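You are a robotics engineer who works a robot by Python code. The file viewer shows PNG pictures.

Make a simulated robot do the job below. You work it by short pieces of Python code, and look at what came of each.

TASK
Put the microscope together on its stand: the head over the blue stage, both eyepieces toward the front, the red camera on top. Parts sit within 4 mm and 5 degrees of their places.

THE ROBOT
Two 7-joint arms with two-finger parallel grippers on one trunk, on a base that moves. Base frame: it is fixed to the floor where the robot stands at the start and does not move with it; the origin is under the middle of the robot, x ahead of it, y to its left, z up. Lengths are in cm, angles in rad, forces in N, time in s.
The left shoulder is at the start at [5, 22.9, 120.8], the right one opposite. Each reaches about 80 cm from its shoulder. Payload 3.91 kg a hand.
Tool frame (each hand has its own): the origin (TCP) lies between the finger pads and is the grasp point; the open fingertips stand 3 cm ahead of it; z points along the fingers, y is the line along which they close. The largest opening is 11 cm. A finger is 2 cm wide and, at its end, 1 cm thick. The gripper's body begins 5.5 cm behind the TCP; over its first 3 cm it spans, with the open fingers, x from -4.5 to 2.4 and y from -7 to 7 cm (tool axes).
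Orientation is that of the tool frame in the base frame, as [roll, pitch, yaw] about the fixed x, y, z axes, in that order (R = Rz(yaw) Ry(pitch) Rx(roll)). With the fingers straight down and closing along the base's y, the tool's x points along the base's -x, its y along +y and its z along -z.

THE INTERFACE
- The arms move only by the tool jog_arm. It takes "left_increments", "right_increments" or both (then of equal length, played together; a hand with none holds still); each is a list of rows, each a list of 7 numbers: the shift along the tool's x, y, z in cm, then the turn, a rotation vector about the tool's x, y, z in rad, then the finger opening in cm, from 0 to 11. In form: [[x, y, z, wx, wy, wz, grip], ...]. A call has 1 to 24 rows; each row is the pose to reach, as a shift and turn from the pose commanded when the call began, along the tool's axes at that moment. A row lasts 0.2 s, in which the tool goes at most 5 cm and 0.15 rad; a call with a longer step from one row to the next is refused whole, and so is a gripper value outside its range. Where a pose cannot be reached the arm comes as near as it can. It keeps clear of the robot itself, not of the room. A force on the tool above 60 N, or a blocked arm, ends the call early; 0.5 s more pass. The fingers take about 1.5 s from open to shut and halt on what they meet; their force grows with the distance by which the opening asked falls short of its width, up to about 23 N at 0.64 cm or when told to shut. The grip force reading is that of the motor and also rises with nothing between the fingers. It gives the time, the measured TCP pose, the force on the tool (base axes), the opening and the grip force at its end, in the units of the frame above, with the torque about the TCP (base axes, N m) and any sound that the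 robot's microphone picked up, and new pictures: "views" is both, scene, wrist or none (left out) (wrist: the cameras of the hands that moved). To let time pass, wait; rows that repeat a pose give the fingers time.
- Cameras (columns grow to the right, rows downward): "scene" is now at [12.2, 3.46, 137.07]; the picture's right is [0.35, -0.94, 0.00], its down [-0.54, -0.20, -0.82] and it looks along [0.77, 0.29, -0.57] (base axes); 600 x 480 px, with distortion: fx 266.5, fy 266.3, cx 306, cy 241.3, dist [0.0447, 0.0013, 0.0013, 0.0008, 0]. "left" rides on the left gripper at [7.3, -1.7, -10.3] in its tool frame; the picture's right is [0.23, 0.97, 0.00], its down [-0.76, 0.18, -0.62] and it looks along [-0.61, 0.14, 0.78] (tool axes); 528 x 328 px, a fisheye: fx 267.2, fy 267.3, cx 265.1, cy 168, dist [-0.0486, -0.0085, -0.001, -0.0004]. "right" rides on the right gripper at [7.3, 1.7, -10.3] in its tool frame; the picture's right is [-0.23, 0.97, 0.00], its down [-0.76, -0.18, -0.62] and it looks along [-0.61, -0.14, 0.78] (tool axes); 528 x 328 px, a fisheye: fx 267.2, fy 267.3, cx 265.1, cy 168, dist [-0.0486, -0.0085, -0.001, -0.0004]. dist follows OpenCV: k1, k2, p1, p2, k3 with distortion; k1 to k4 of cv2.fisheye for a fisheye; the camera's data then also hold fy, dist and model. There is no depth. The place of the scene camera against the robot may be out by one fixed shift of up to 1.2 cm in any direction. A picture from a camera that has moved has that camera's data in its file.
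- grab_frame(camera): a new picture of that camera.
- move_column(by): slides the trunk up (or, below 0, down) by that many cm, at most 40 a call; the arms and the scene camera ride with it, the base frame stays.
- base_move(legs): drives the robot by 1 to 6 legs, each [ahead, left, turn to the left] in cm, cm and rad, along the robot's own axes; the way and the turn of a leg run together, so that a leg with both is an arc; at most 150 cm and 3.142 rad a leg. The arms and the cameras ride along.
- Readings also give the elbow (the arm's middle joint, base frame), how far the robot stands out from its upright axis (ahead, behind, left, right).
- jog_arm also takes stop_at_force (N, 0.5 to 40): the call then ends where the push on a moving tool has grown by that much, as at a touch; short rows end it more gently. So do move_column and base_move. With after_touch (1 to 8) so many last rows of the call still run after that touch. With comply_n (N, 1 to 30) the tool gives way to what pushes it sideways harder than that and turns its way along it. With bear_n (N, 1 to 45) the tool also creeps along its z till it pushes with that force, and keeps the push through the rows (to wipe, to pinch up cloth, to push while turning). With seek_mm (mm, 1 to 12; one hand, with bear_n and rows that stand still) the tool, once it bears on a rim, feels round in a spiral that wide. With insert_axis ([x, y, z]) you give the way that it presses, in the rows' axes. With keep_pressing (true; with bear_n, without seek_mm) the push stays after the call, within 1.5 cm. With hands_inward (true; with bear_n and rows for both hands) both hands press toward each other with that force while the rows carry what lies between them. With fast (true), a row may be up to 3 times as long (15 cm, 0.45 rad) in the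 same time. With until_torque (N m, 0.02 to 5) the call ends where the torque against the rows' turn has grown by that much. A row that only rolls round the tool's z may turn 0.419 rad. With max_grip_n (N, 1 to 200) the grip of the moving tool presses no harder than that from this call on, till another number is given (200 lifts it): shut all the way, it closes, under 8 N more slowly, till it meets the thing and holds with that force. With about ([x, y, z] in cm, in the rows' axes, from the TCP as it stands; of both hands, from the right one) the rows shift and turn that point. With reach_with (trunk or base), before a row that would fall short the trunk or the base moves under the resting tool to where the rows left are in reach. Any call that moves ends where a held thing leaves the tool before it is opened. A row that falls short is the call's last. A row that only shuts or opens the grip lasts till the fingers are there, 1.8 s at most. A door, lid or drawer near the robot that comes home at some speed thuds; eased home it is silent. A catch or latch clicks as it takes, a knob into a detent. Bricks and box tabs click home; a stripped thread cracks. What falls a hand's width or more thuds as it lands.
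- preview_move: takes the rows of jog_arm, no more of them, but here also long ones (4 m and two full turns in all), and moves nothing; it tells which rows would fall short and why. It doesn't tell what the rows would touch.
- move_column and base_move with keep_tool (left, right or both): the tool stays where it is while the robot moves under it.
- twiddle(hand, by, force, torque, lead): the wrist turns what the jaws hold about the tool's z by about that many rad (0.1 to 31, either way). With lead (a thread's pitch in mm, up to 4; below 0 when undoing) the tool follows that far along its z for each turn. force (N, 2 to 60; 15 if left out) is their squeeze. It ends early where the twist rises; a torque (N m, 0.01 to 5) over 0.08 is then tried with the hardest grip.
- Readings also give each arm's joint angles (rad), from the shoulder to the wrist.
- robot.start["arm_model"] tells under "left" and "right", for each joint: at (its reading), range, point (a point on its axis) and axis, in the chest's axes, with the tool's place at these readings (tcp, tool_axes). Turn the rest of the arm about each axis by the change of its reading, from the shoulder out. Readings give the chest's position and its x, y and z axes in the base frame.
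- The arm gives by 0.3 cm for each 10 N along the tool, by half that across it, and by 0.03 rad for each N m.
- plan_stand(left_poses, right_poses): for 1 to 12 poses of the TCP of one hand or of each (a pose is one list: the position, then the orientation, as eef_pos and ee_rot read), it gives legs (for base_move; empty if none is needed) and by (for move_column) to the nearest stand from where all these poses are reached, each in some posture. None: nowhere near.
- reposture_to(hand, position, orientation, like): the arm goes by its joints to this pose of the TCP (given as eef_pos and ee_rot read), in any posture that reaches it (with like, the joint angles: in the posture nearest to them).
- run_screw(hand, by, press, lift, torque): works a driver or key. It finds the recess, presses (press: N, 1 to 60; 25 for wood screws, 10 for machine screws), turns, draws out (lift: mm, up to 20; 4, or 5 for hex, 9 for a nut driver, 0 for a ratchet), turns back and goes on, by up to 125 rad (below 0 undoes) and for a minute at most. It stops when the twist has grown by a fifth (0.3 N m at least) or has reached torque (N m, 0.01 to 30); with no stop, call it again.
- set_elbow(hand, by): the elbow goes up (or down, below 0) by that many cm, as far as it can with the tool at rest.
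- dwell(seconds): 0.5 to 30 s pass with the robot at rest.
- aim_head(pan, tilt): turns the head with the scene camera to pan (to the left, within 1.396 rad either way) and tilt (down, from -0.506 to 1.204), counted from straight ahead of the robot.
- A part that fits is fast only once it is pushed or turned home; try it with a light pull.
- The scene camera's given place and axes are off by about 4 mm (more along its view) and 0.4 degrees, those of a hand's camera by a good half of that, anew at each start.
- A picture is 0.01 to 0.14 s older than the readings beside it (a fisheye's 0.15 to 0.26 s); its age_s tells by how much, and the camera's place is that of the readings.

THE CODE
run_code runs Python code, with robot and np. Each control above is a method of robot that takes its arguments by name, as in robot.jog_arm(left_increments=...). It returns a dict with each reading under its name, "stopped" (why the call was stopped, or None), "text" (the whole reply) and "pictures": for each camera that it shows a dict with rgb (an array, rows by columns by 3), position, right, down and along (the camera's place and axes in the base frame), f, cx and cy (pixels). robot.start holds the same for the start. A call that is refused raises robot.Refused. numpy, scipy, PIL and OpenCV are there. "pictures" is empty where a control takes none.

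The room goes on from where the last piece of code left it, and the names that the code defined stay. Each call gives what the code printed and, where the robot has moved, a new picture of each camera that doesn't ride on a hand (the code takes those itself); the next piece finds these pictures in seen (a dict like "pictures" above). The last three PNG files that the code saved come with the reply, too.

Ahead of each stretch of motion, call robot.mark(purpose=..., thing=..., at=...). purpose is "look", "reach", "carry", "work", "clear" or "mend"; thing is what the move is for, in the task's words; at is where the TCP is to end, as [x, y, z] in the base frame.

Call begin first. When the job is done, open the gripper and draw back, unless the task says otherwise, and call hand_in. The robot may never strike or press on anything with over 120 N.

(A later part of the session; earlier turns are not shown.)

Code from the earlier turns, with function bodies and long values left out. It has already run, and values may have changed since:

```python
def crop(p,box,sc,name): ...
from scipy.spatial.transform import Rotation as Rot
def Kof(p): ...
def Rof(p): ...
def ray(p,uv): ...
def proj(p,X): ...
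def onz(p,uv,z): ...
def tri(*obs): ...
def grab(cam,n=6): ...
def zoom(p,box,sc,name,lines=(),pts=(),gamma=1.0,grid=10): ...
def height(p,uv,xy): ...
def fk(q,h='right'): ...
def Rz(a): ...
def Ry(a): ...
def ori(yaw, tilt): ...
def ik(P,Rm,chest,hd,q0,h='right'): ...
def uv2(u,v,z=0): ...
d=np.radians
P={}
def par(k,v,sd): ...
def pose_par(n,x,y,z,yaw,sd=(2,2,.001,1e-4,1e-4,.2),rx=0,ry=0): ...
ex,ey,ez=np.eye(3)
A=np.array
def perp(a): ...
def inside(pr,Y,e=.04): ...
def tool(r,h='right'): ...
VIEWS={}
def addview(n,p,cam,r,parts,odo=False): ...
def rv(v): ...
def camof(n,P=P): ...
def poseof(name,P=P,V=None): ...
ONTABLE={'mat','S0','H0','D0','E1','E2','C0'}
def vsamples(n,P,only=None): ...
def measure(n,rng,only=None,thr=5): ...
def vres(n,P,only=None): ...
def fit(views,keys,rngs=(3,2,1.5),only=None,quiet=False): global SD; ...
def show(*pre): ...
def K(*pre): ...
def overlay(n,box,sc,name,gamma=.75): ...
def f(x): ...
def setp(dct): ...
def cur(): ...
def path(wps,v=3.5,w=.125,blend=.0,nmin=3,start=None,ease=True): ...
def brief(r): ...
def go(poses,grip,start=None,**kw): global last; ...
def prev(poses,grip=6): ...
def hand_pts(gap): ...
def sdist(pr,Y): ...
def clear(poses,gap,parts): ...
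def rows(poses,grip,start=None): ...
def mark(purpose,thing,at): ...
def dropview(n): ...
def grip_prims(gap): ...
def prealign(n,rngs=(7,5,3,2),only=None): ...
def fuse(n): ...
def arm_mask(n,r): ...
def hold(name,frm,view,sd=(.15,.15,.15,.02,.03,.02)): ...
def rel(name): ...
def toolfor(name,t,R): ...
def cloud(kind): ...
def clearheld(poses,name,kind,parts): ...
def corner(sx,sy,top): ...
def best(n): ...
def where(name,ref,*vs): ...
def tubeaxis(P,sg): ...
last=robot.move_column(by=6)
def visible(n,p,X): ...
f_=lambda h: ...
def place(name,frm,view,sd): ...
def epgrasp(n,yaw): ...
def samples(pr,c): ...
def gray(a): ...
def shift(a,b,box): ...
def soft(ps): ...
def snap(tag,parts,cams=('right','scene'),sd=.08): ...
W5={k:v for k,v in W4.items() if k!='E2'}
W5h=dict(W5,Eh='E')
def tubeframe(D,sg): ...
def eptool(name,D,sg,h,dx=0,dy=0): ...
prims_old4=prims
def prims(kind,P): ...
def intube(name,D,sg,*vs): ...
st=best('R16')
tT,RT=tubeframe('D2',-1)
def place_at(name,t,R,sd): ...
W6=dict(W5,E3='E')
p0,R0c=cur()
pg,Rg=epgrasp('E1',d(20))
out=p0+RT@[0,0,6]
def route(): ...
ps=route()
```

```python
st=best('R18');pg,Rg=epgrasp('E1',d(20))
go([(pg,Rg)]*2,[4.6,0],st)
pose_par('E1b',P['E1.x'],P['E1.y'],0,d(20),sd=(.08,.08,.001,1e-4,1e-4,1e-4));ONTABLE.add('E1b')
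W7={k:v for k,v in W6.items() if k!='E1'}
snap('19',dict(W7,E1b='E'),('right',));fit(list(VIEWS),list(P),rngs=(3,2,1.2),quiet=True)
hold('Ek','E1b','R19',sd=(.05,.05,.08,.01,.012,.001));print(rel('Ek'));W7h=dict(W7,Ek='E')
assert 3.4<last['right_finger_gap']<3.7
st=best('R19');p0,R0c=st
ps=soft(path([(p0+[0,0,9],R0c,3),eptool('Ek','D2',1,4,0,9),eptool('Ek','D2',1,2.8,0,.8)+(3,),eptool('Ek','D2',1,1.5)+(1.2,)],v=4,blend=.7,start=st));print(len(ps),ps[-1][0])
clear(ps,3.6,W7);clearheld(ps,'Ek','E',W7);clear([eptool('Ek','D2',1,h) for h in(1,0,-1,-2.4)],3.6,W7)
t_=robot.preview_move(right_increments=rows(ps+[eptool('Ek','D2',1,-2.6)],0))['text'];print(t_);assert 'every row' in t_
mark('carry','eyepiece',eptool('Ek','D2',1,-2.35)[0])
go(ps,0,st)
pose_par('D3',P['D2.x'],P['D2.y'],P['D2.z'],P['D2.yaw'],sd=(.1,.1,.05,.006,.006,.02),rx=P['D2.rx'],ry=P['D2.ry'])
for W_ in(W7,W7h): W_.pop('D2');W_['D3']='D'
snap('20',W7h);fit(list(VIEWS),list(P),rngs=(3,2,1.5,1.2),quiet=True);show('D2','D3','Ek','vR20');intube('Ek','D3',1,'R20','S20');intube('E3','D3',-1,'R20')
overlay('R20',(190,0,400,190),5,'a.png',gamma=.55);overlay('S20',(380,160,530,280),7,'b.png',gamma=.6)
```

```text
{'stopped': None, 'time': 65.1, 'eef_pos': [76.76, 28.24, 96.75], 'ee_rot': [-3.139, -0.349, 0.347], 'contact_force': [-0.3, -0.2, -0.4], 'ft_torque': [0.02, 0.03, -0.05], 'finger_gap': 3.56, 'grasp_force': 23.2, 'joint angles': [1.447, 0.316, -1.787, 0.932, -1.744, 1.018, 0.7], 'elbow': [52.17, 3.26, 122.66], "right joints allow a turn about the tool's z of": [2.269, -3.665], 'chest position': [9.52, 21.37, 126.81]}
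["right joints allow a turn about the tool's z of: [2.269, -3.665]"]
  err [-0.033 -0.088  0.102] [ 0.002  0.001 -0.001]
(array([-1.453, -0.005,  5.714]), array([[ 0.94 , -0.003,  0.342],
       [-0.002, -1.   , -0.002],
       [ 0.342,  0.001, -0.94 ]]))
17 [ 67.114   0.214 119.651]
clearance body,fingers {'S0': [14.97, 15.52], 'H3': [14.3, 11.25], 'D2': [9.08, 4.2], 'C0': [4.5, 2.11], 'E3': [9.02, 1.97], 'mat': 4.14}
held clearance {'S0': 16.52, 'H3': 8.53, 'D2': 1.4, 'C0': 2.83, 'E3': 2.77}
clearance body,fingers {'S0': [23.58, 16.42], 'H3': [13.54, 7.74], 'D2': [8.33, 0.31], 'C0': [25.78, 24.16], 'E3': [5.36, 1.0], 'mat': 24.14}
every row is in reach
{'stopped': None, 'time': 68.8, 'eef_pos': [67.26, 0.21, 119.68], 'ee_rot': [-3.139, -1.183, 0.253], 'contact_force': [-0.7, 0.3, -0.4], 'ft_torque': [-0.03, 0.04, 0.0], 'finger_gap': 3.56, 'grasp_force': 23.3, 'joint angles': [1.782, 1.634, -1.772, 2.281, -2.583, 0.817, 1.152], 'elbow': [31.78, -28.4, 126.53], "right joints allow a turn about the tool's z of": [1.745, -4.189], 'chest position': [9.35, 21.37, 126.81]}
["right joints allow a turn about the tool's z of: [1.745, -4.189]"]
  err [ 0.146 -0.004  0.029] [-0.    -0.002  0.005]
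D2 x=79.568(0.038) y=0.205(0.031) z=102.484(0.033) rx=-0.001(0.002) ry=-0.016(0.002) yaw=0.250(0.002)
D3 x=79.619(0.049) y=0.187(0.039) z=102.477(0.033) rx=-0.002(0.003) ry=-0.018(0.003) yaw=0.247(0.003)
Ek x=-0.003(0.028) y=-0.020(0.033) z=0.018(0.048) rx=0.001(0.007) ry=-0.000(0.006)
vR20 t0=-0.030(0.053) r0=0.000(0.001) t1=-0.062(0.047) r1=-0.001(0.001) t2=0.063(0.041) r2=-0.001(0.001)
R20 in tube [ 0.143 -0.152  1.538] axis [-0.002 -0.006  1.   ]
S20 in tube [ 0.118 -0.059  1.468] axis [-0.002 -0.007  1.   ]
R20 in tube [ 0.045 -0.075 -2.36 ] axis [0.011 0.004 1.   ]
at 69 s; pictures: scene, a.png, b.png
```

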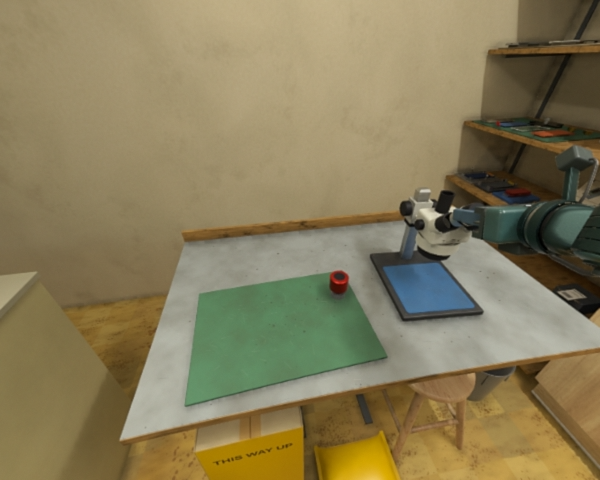

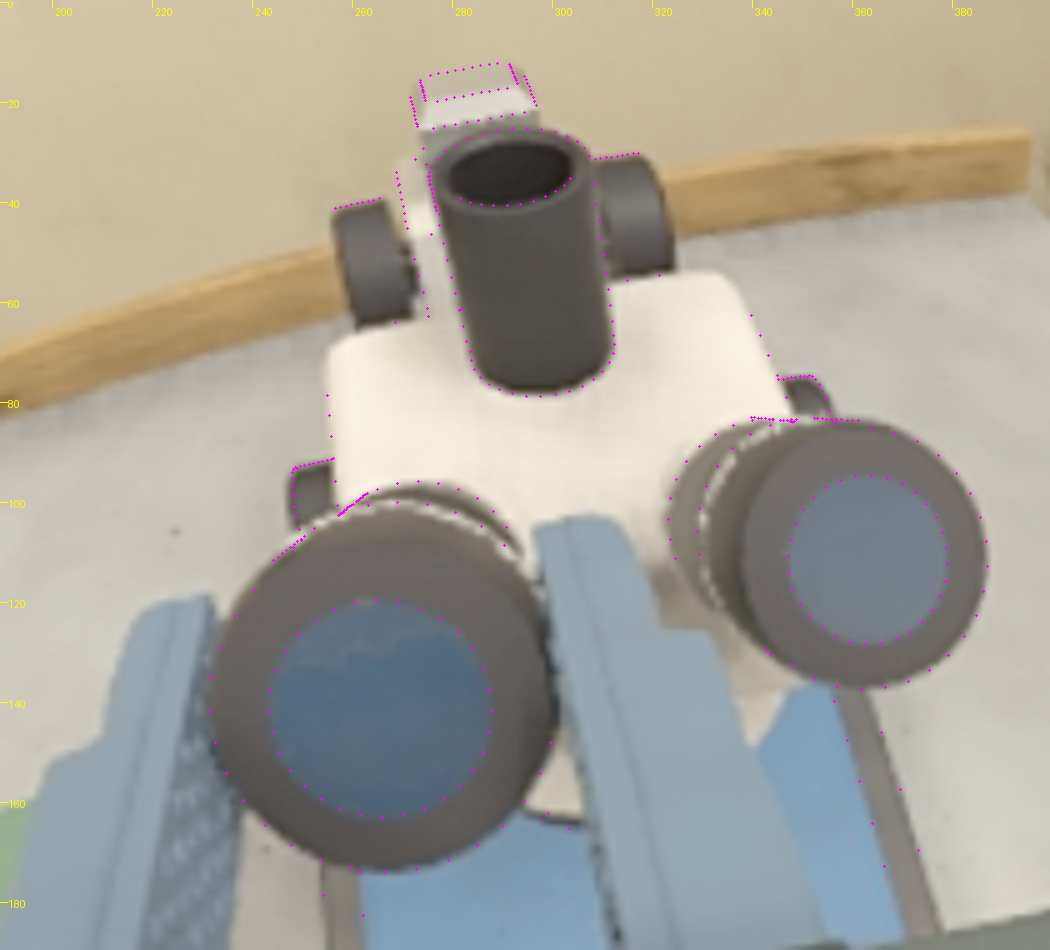

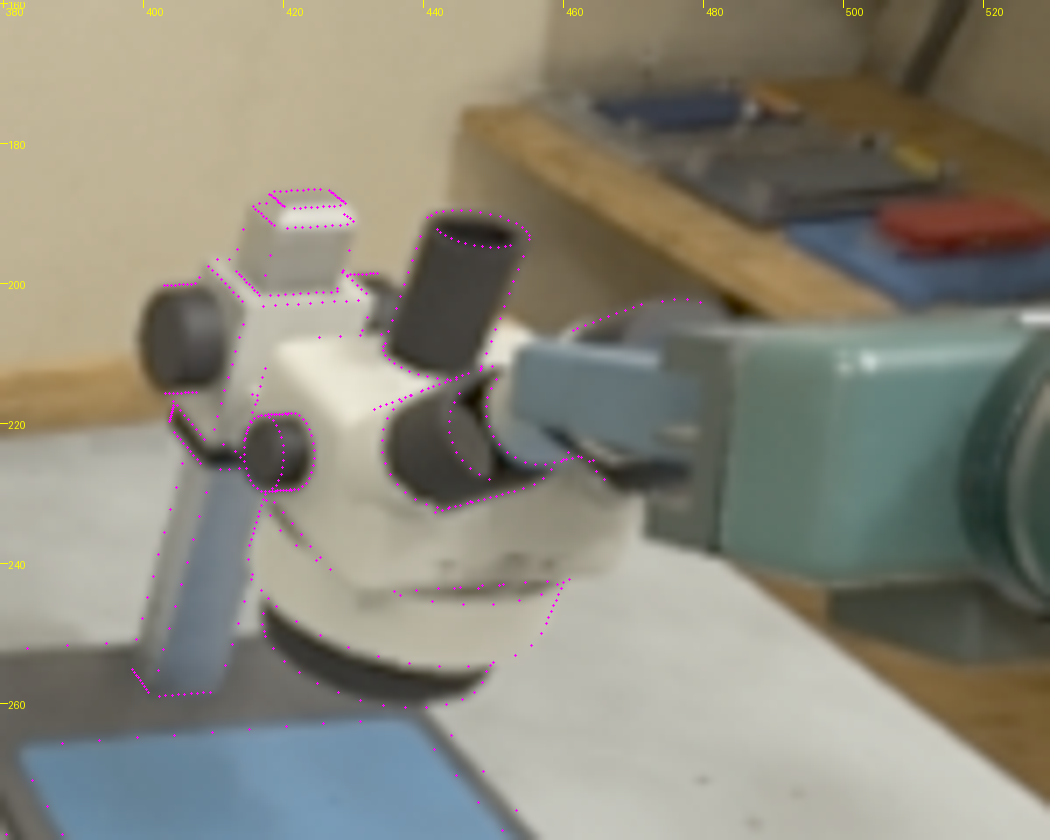

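```python
st=best('R20')
ps=path([eptool('Ek','D3',1,.6,0,-.03)+(.35,),eptool('Ek','D3',1,-.4,0,-.03)+(.2,),eptool('Ek','D3',1,-2.1,0,-.03)+(.35,),eptool('Ek','D3',1,-2.75,0,-.03)+(.15,)],start=st,ease=False);print(len(ps))
go(ps,0,st,stop_at_force=5)
snap('21',W7h);prealign('R21',(3,2,1.2));intube('Ek','D3',1,'R21','S21')
overlay('R21',(190,0,420,190),5,'a.png',gamma=.55);overlay('S21',(380,160,530,280),7,'b.png',gamma=.6)
```

```text
17
{'stopped': "stopped in row 16 (right hand): the force on the tool changed by as much as was asked; the commanded pose now lies on the row's line, as far along as the tool got", 'time': 72.4, 'eef_pos': [69.95, 1.01, 116.96], 'ee_rot': [3.139, -1.185, 0.243], 'contact_force': [0.6, -0.6, 0.4], 'ft_torque': [-0.02, 0.0, -0.03], 'finger_gap': 3.56, 'grasp_force': 22.8, 'joint angles': [1.717, 1.541, -1.812, 2.189, -2.717, 0.778, 1.276], 'elbow': [34.28, -27.26, 126.94], "right joints allow a turn about the tool's z of": [1.745, -4.189], 'chest position': [9.34, 21.36, 126.81]}
["right joints allow a turn about the tool's z of: [1.745, -4.189]", "stopped in row 16 (right hand): the force on the tool changed by as much as was asked; the commanded pose now lies on the row's line, as far along as the tool got"]
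  err [-0.246 -0.011  0.198] [ 0.    -0.004 -0.006]
vR21 t0=0.009(0.021) r0=0.002(0.001) t1=-0.136(0.026) r1=0.002(0.001) t2=0.090(0.030) r2=0.004(0.001)
R21 in tube [ 0.048 -0.063 -2.296] axis [-0.003 -0.002  1.   ]
S21 in tube [ 0.008 -0.012 -2.435] axis [-0.004  0.005  1.   ]
at 72 s; pictures: scene, a.png, b.png
```

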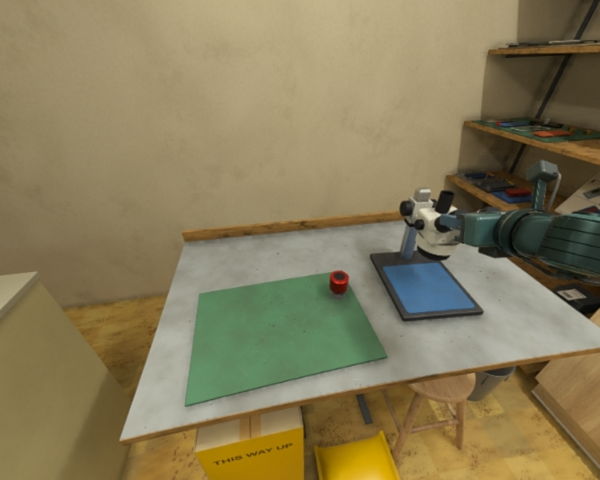

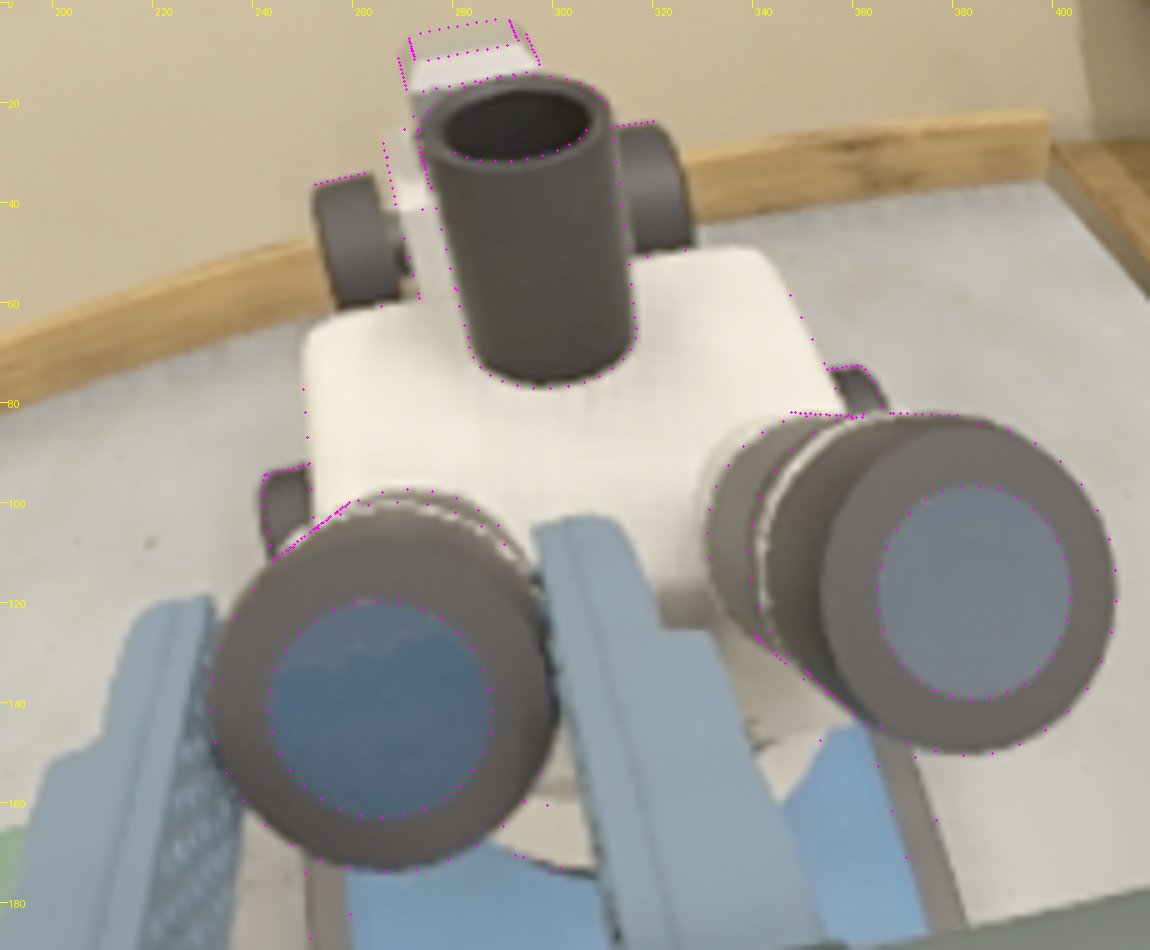

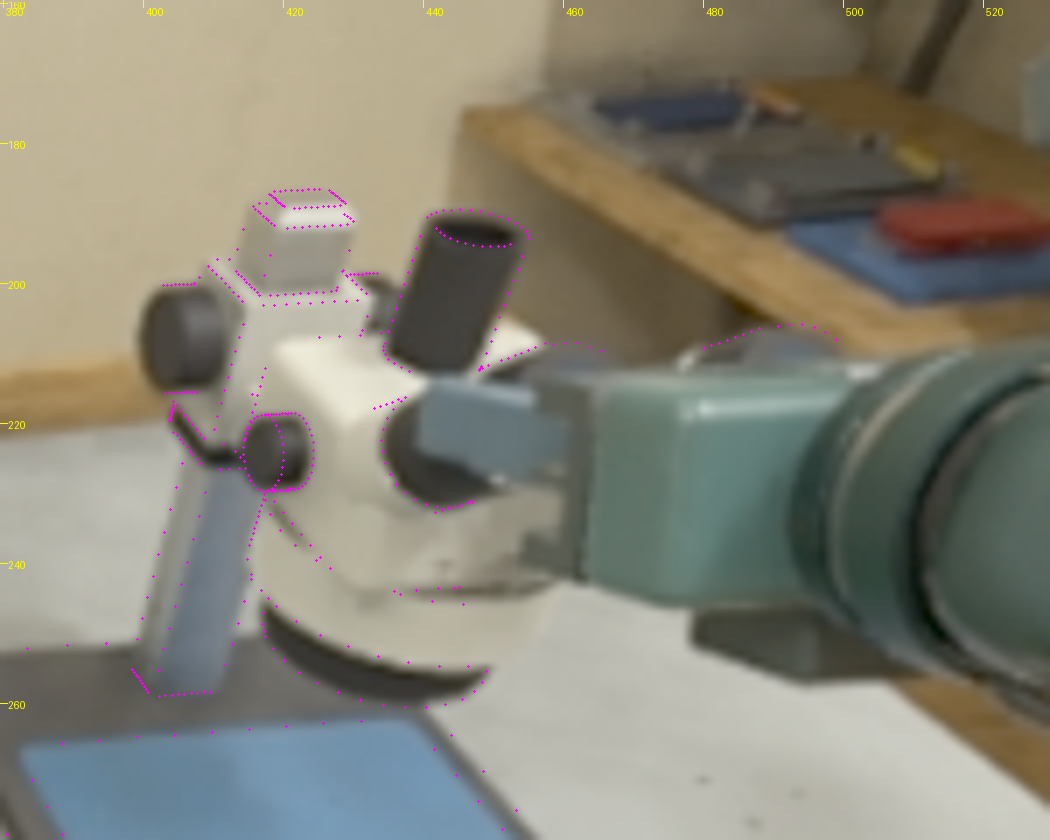

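```python
tT,RT=tubeframe('D3',1);place_at('E4',tT+RT@[0,0,-2.33],RT,(.15,.15,.15,.02,.02,1e-4))
W8=dict(W7,E4='E');p0,R0c=cur();CY=d(15)
def camgrasp(): return poseof('C0')[0]+Rz(CY)@[-.4,0,5.4],ori(CY,d(30))
pg,Rg=camgrasp();out=p0+RT@[0,0,5.5]
def route(): return soft(path([(out,R0c,2.),(out+RT@[0,10,0],ori(CY,d(52))),(pg+[-1,0,12],Rg),(pg+[0,0,4.5],Rg,2.5),(pg,Rg,1.8)],v=4,w=.135,blend=.5))
ps=route();print(len(ps));clear(ps[:4],4.5,W8);clear(ps[6:],6.6,W8)
t_=robot.preview_move(right_increments=rows(ps,5))['text'];print(t_);assert 'every row' in t_
mark('clear','eyepiece',out)
go([(p0,R0c)],4.5)
ps=route();assert len(ps)<=24
mark('reach','red camera',pg)
go(ps,np.interp(np.arange(len(ps)),[4,9],[4.5,6.6]))
snap('22',W8);fit(list(VIEWS),list(P),rngs=(3,2,1.2),quiet=True);print(best('R22')[0]-camgrasp()[0]);show('vR22','C')
overlay('R22',(150,0,528,240),3.2,'a.png',gamma=.7)
```

```text
18
clearance body,fingers {'S0': [24.28, 17.22], 'H3': [14.44, 8.54], 'C0': [26.42, 24.45], 'E3': [6.31, 0.95], 'D3': [9.22, 1.33], 'E4': [6.23, 0.43], 'mat': 24.71}
clearance body,fingers {'S0': [9.93, 9.17], 'H3': [12.54, 11.49], 'C0': [3.85, 0.94], 'E3': [12.94, 12.16], 'D3': [9.33, 6.74], 'E4': [7.59, 5.95], 'mat': 2.3}
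every row is in reach
{'stopped': None, 'time': 73.0, 'eef_pos': [69.8, 1.04, 117.11], 'ee_rot': [3.139, -1.185, 0.243], 'contact_force': [0.6, 0.1, 0.5], 'mean force': [0.59, 0.19, 0.21], 'ft_torque': [0.05, -0.01, 0.01], 'finger_gap': 4.45, 'grasp_force': 0.1, 'joint angles': [1.716, 1.541, -1.812, 2.194, -2.719, 0.782, 1.279], 'elbow': [34.28, -27.26, 126.94], "right joints allow a turn about the tool's z of": [1.745, -4.189], 'chest position': [9.33, 21.37, 126.81]}
["right joints allow a turn about the tool's z of: [1.745, -4.189]"]
  err [-0.15  0.03  0.15] [0. 0. 0.]
{'stopped': None, 'time': 76.9, 'eef_pos': [72.41, 22.59, 96.18], 'ee_rot': [-3.139, -0.523, 0.262], 'contact_force': [0.4, 0.3, 0.3], 'ft_torque': [-0.02, 0.02, 0.0], 'finger_gap': 6.62, 'grasp_force': 0.0, 'joint angles': [1.422, 0.621, -1.801, 1.471, -2.171, 0.984, 1.178], 'elbow': [51.58, -5.97, 122.51], "right joints allow a turn about the tool's z of": [2.443, -4.363], 'chest position': [9.34, 21.37, 126.78]}
["right joints allow a turn about the tool's z of: [2.443, -4.363]"]
  err [-0.44   0.039 -0.027] [0.002 0.001 0.001]
[-0.281  0.016 -0.025]
vR22 t0=0.090(0.031) r0=-0.000(0.001) t1=-0.007(0.024) r1=-0.001(0.002) t2=0.002(0.030) r2=-0.000(0.001)
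C br=1.861(0.012) bh=2.775(0.027) r=2.335(0.007) t=6.428(0.019) lr=1.475(0.005) rt=2.371(0.007)
at 77 s; pictures: scene, a.png
```

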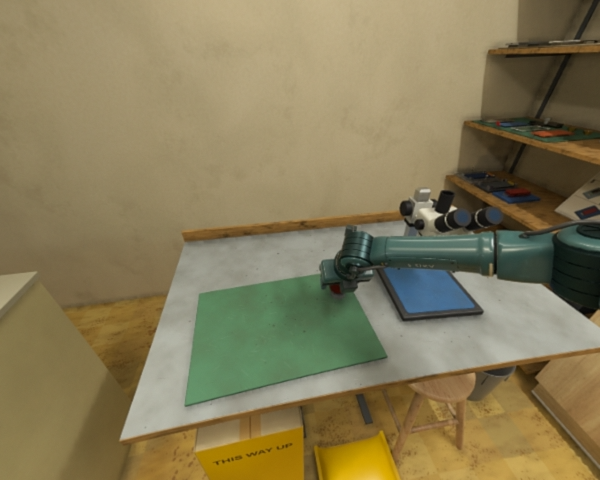

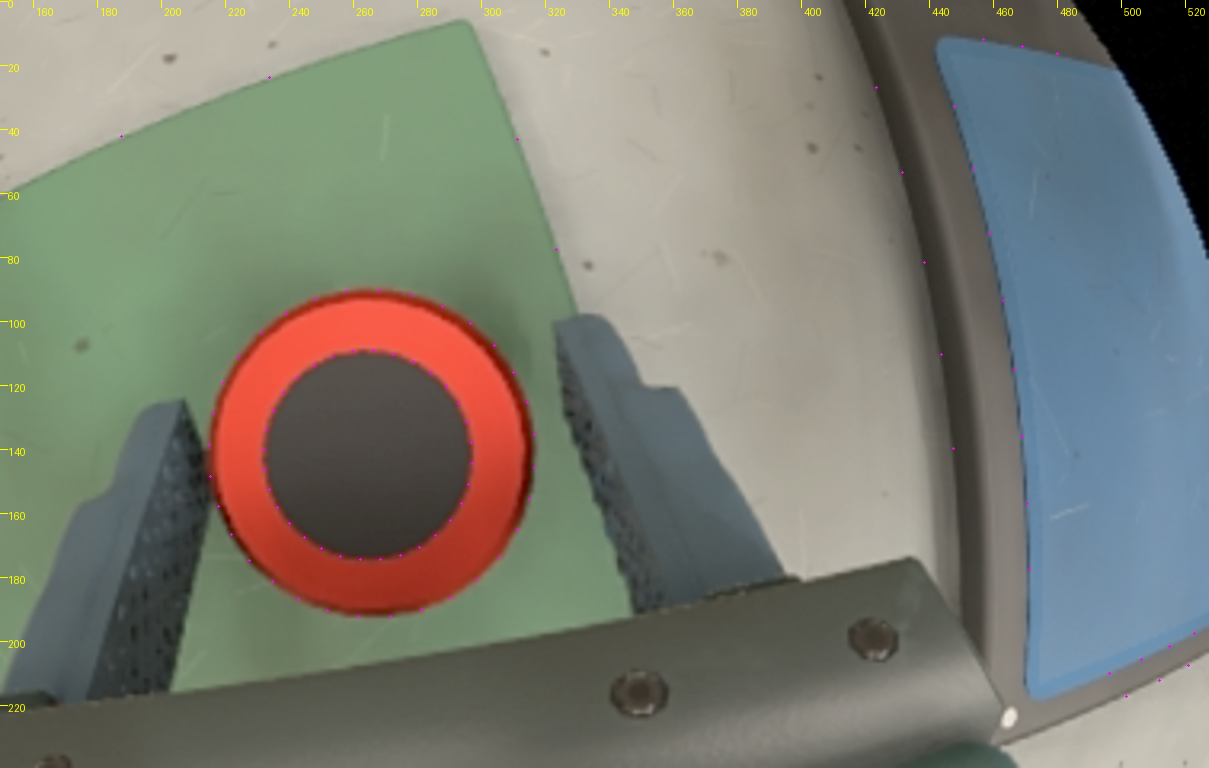

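```python
st=best('R22');pg,Rg=camgrasp();pg=pg-Rz(CY)@[.1,0,0]
go([(pg,Rg)]*2,[5.8,0],st)
pose_par('C1',P['C0.x'],P['C0.y'],0,CY,sd=(.08,.08,.001,1e-4,1e-4,1e-4));ONTABLE.add('C1')
W9={k:v for k,v in W8.items() if k!='C0'}
snap('23',dict(W9,C1='C'),('right',));fit(list(VIEWS),list(P),rngs=(3,2,1.2),quiet=True)
hold('Ch','C1','R23',sd=(.05,.05,.08,.01,.012,.001));print(rel('Ch'))
assert 4.3<last['right_finger_gap']<4.9
pose_par('D4',P['D3.x'],P['D3.y'],P['D3.z'],P['D3.yaw'],sd=(.1,.1,.05,.006,.006,.02),rx=P['D3.rx'],ry=P['D3.ry'])
W9.pop('D3');W9['D4']='D';W9h=dict(W9,Ch='C')
def photo():
    t,R=poseof('D4');return t+R@[P['D.px'],0,P['D.pt']],R
def ctool(h,dx=0,dy=0):
    t,R=photo();return toolfor('Ch',t+R@[dx,dy,h],R)
st=best('R23');p0,R0c=st
ps=soft(path([(p0+[0,0,16],R0c),ctool(2.5,0,10),ctool(2.2,0,1)+(3,),ctool(1.2)+(1.,)],v=4,blend=.7,start=st));print(len(ps),ps[-1][0])
clear(ps,4.6,W9);clearheld(ps,'Ch','C',W9);clear([ctool(h) for h in(0,-2,-3.5)],6,W9)
t_=robot.preview_move(right_increments=rows(ps+[ctool(-3)],0))['text'];print(t_);assert 'every row' in t_
mark('carry','red camera',ctool(-2.2)[0])
go(ps,0,st)
snap('24',W9h);fit(list(VIEWS),list(P),rngs=(3,2,1.5,1.2),quiet=True);show('D3','D4','Ch','vR24','C')
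def onphoto(name,*vs):
    t0,R0_=photo()
    for v in vs: t,R=poseof(name,P,VIEWS[v]);print(v,'on tube',R0_.T@(t-t0),'axis',R0_.T@R[:,2])
onphoto('Ch','R24','S24');intube('E3','D4',-1,'R24');intube('E4','D4',1,'R24')
overlay('R24',(150,0,390,220),4.5,'a.png',gamma=.6);overlay('S24',(390,130,530,270),7,'b.png',gamma=.6)
```

```text
{'stopped': None, 'time': 78.0, 'eef_pos': [72.72, 22.52, 96.22], 'ee_rot': [-3.14, -0.523, 0.263], 'contact_force': [-0.6, 0.8, 0.5], 'ft_torque': [-0.03, -0.02, 0.02], 'finger_gap': 4.7, 'grasp_force': 22.6, 'joint angles': [1.422, 0.62, -1.799, 1.463, -2.169, 0.981, 1.173], 'elbow': [51.58, -5.97, 122.51], "right joints allow a turn about the tool's z of": [2.443, -4.363], 'chest position': [9.34, 21.37, 126.78]}
["right joints allow a turn about the tool's z of: [2.443, -4.363]"]
  err [-0.034 -0.005  0.008] [0.001 0.001 0.002]
(array([-2.273,  0.009,  4.923]), array([[ 0.867,  0.   ,  0.499],
       [ 0.002, -1.   , -0.002],
       [ 0.499,  0.002, -0.867]]))
16 [ 80.677   0.504 124.035]
clearance body,fingers {'S0': [11.3, 10.32], 'H3': [12.55, 11.97], 'E3': [7.96, 8.14], 'E4': [6.59, 8.2], 'D4': [8.04, 3.6], 'mat': 4.19}
held clearance {'S0': 7.99, 'H3': 9.28, 'E3': 5.64, 'E4': 5.65, 'D4': 1.1}
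clearance body,fingers {'S0': [14.78, 7.49], 'H3': [14.23, 8.3], 'E3': [3.55, 5.51], 'E4': [3.67, 5.52], 'D4': [5.29, 1.53], 'mat': 25.44}
every row is in reach
{'stopped': None, 'time': 81.3, 'eef_pos': [80.74, 0.51, 123.99], 'ee_rot': [3.134, -0.538, 0.25], 'contact_force': [0.0, 0.8, -1.6], 'ft_torque': [-0.04, -0.01, 0.01], 'finger_gap': 4.7, 'grasp_force': 22.8, 'joint angles': [1.871, 0.997, -1.593, 1.258, -1.674, 1.335, 0.353], 'elbow': [46.72, -16.42, 132.23], "right joints allow a turn about the tool's z of": [2.618, -3.316], 'chest position': [9.35, 21.36, 126.8]}
["right joints allow a turn about the tool's z of: [2.618, -3.316]"]
  err [ 0.063  0.006 -0.045] [-0.007  0.003 -0.001]
D3 x=79.656(0.039) y=0.205(0.031) z=102.477(0.029) rx=-0.002(0.002) ry=-0.020(0.002) yaw=0.245(0.002)
D4 x=79.685(0.057) y=0.218(0.048) z=102.471(0.033) rx=-0.003(0.004) ry=-0.023(0.004) yaw=0.251(0.006)
Ch x=-0.010(0.039) y=-0.007(0.038) z=0.021(0.036) rx=-0.001(0.006) ry=0.001(0.007)
vR24 t0=0.036(0.047) r0=0.002(0.001) t1=0.139(0.039) r1=0.000(0.001) t2=0.048(0.052) r2=0.002(0.001)
C br=1.861(0.012) bh=2.780(0.026) r=2.336(0.006) t=6.430(0.018) lr=1.477(0.004) rt=2.373(0.006)
R24 on tube [0.122 0.05  1.255] axis [0.008 0.003 1.   ]
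S24 on tube [ 0.029 -0.083  1.176] axis [0.008 0.006 1.   ]
R24 in tube [ 0.02   0.068 -2.253] axis [ 0.024 -0.013  1.   ]
R24 in tube [ 0.029 -0.008 -2.332] axis [0.006 0.003 1.   ]
at 81 s; pictures: scene, a.png, b.png
```

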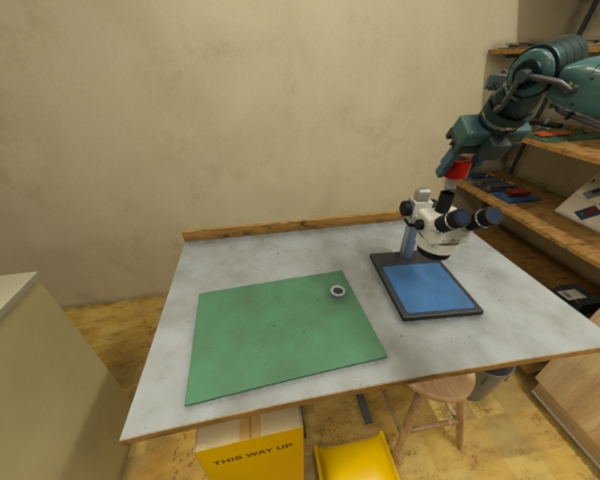

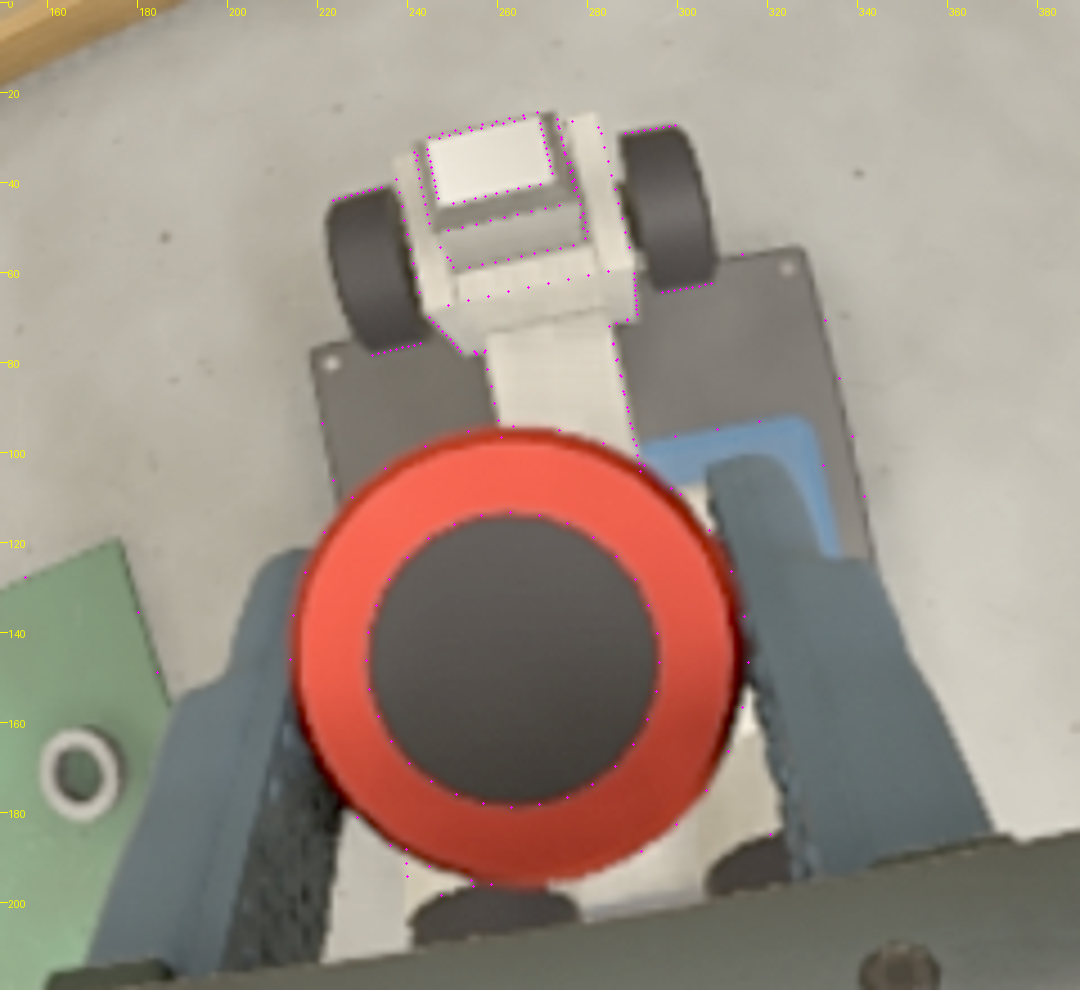

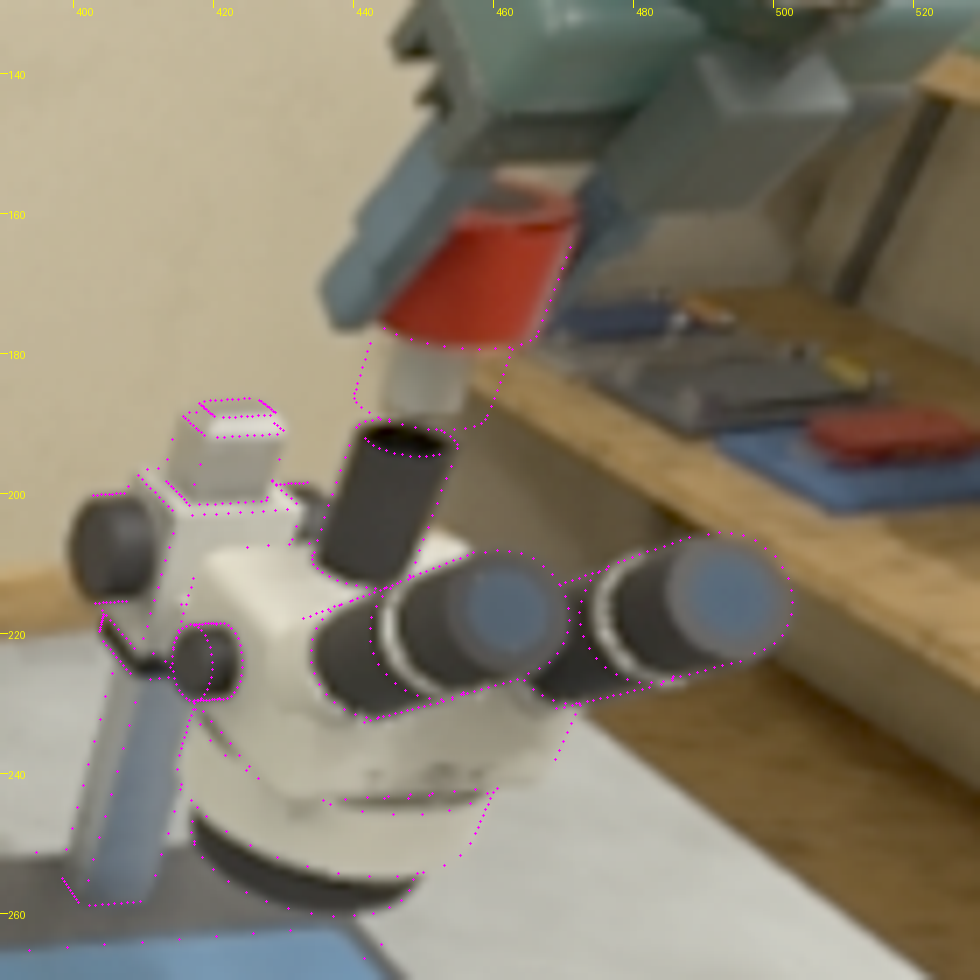

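```python
for k in K('C'): par('N.'+k[2:],P[k],.02)
par('N.br',1.15,.2);par('N.z0',0,.3)
prims_old5=prims
def prims(kind,P):
    if kind=='N':
        g=lambda k:P['N.'+k];e=.25;z=lambda h:A([0,0,h],float)
        return [('cyl',z(g('z0')),ez,g('br'),g('bh')-g('z0'),'0s',0,True),('cyl',z(g('bh')),ez,g('r'),g('t')-g('bh')-e-.1,'0s',0,True),('cyl',z(g('t')-e-.1),ez,g('rt'),.1,'o',0,True),('cyl',z(g('t')-e),ez,g('lr'),e,'n',0,True)]
    return prims_old5(kind,P)
for W_ in(W9h,VIEWS['R24']['parts'],VIEWS['S24']['parts']): W_['Ch']='N'
fit(list(VIEWS),list(P),rngs=(2,1.5,1.2),quiet=True);show('N','Ch','D4');onphoto('Ch','R24','S24')
overlay('S24',(425,155,485,215),14,'a.png',gamma=.8)
tC=poseof('C0')[0];circ=lambda r,h:[tC+[r*np.cos(a),r*np.sin(a),h] for a in np.linspace(0,6.284,30)]
zoom(camof('S24'),(320,275,356,305),20,'b.png',lines=[circ(1.86,0),circ(1.86,1.6),circ(1.25,1.6)]);zoom(camof('R24'),(150,152,186,188),18,'c.png',lines=[circ(1.86,1.6),circ(1.25,1.6)])
```

```text
N br=1.163(0.043) bh=2.780(0.020) r=2.342(0.019) t=6.430(0.020) lr=1.479(0.008) rt=2.373(0.011) z0=0.196(0.077)
Ch x=0.003(0.038) y=0.008(0.035) z=0.022(0.047) rx=0.002(0.006) ry=-0.001(0.006)
D4 x=79.683(0.057) y=0.208(0.048) z=102.468(0.033) rx=-0.003(0.004) ry=-0.022(0.004) yaw=0.251(0.006)
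R24 on tube [0.135 0.08  1.261] axis [0.006 0.001 1.   ]
S24 on tube [ 0.045 -0.053  1.182] axis [0.005 0.004 1.   ]
at 81 s; pictures: a.png, b.png, c.png
```

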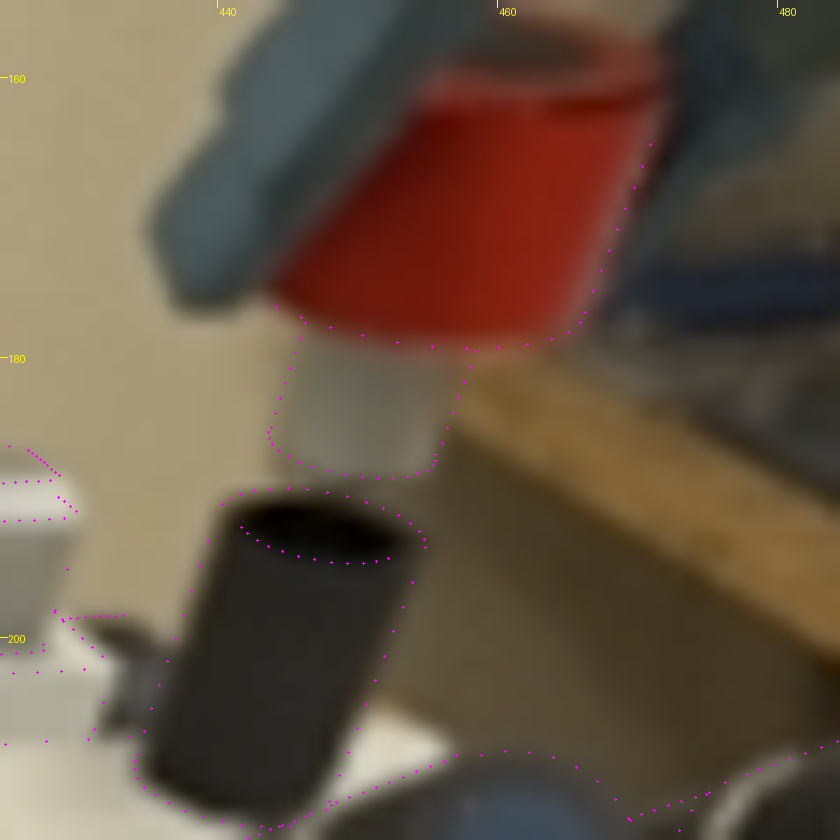

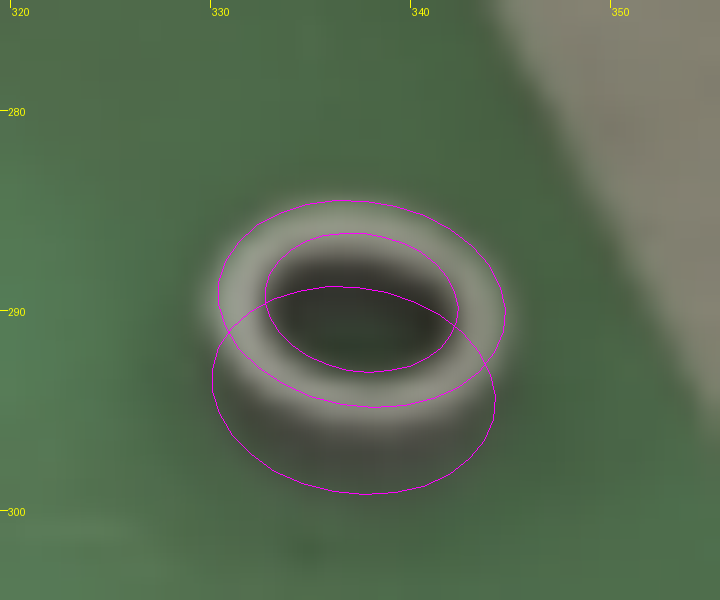

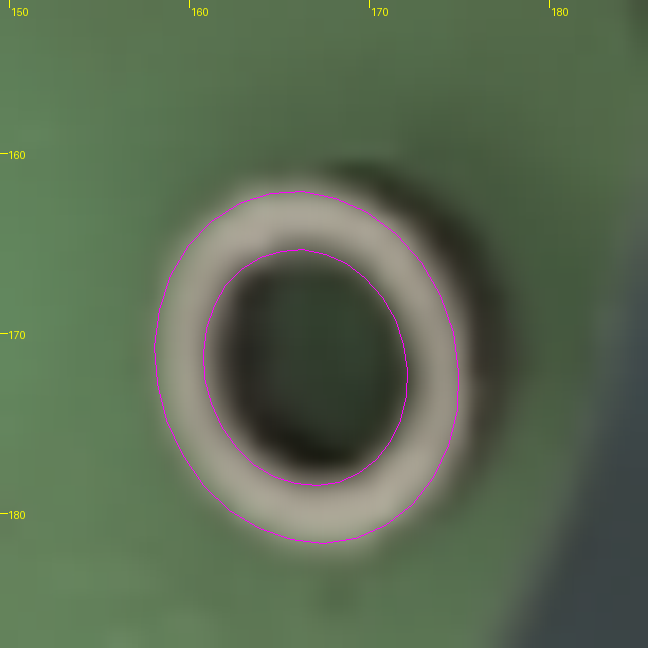

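```python
st=best('R24');mark('carry','red camera',ctool(-2.75)[0])
ps=path([ctool(.5,.02,.03)+(.3,),ctool(-.5,.02,.03)+(.2,),ctool(-2.4,.02,.03)+(.35,),ctool(-3.25,.02,.03)+(.17,)],start=st,ease=False);print(len(ps))
go(ps,0,st,stop_at_force=6)
snap('25',W9h);prealign('R25',(3,2,1.2));onphoto('Ch','R25','S25')
overlay('R25',(150,0,390,220),4.5,'a.png',gamma=.6);overlay('S25',(390,130,530,270),7,'b.png',gamma=.6)
```

```text
19
{'stopped': "stopped in row 19 (right hand): the force on the tool changed by as much as was asked; the commanded pose now lies on the row's line, as far along as the tool got", 'time': 85.5, 'eef_pos': [80.7, 0.44, 120.27], 'ee_rot': [3.139, -0.544, 0.254], 'contact_force': [-0.4, 1.3, -0.7], 'ft_torque': [0.03, -0.02, 0.0], 'finger_gap': 4.7, 'grasp_force': 22.6, 'joint angles': [1.799, 1.037, -1.6, 1.319, -1.698, 1.253, 0.38], 'elbow': [46.09, -17.46, 130.56], "right joints allow a turn about the tool's z of": [2.618, -3.316], 'chest position': [9.33, 21.37, 126.79]}
["right joints allow a turn about the tool's z of: [2.618, -3.316]", "stopped in row 19 (right hand): the force on the tool changed by as much as was asked; the commanded pose now lies on the row's line, as far along as the tool got"]
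  err [-0.071 -0.128  0.715] [ 0.001 -0.     0.   ]
vR25 t0=0.126(0.055) r0=-0.000(0.001) t1=0.086(0.042) r1=0.003(0.002) t2=-0.042(0.051) r2=-0.001(0.002)
R25 on tube [ 0.057 -0.039 -2.57 ] axis [ 0.003 -0.002  1.   ]
S25 on tube [-0.062 -0.074 -2.533] axis [-0.001 -0.001  1.   ]
at 86 s; pictures: scene, a.png, b.png
```

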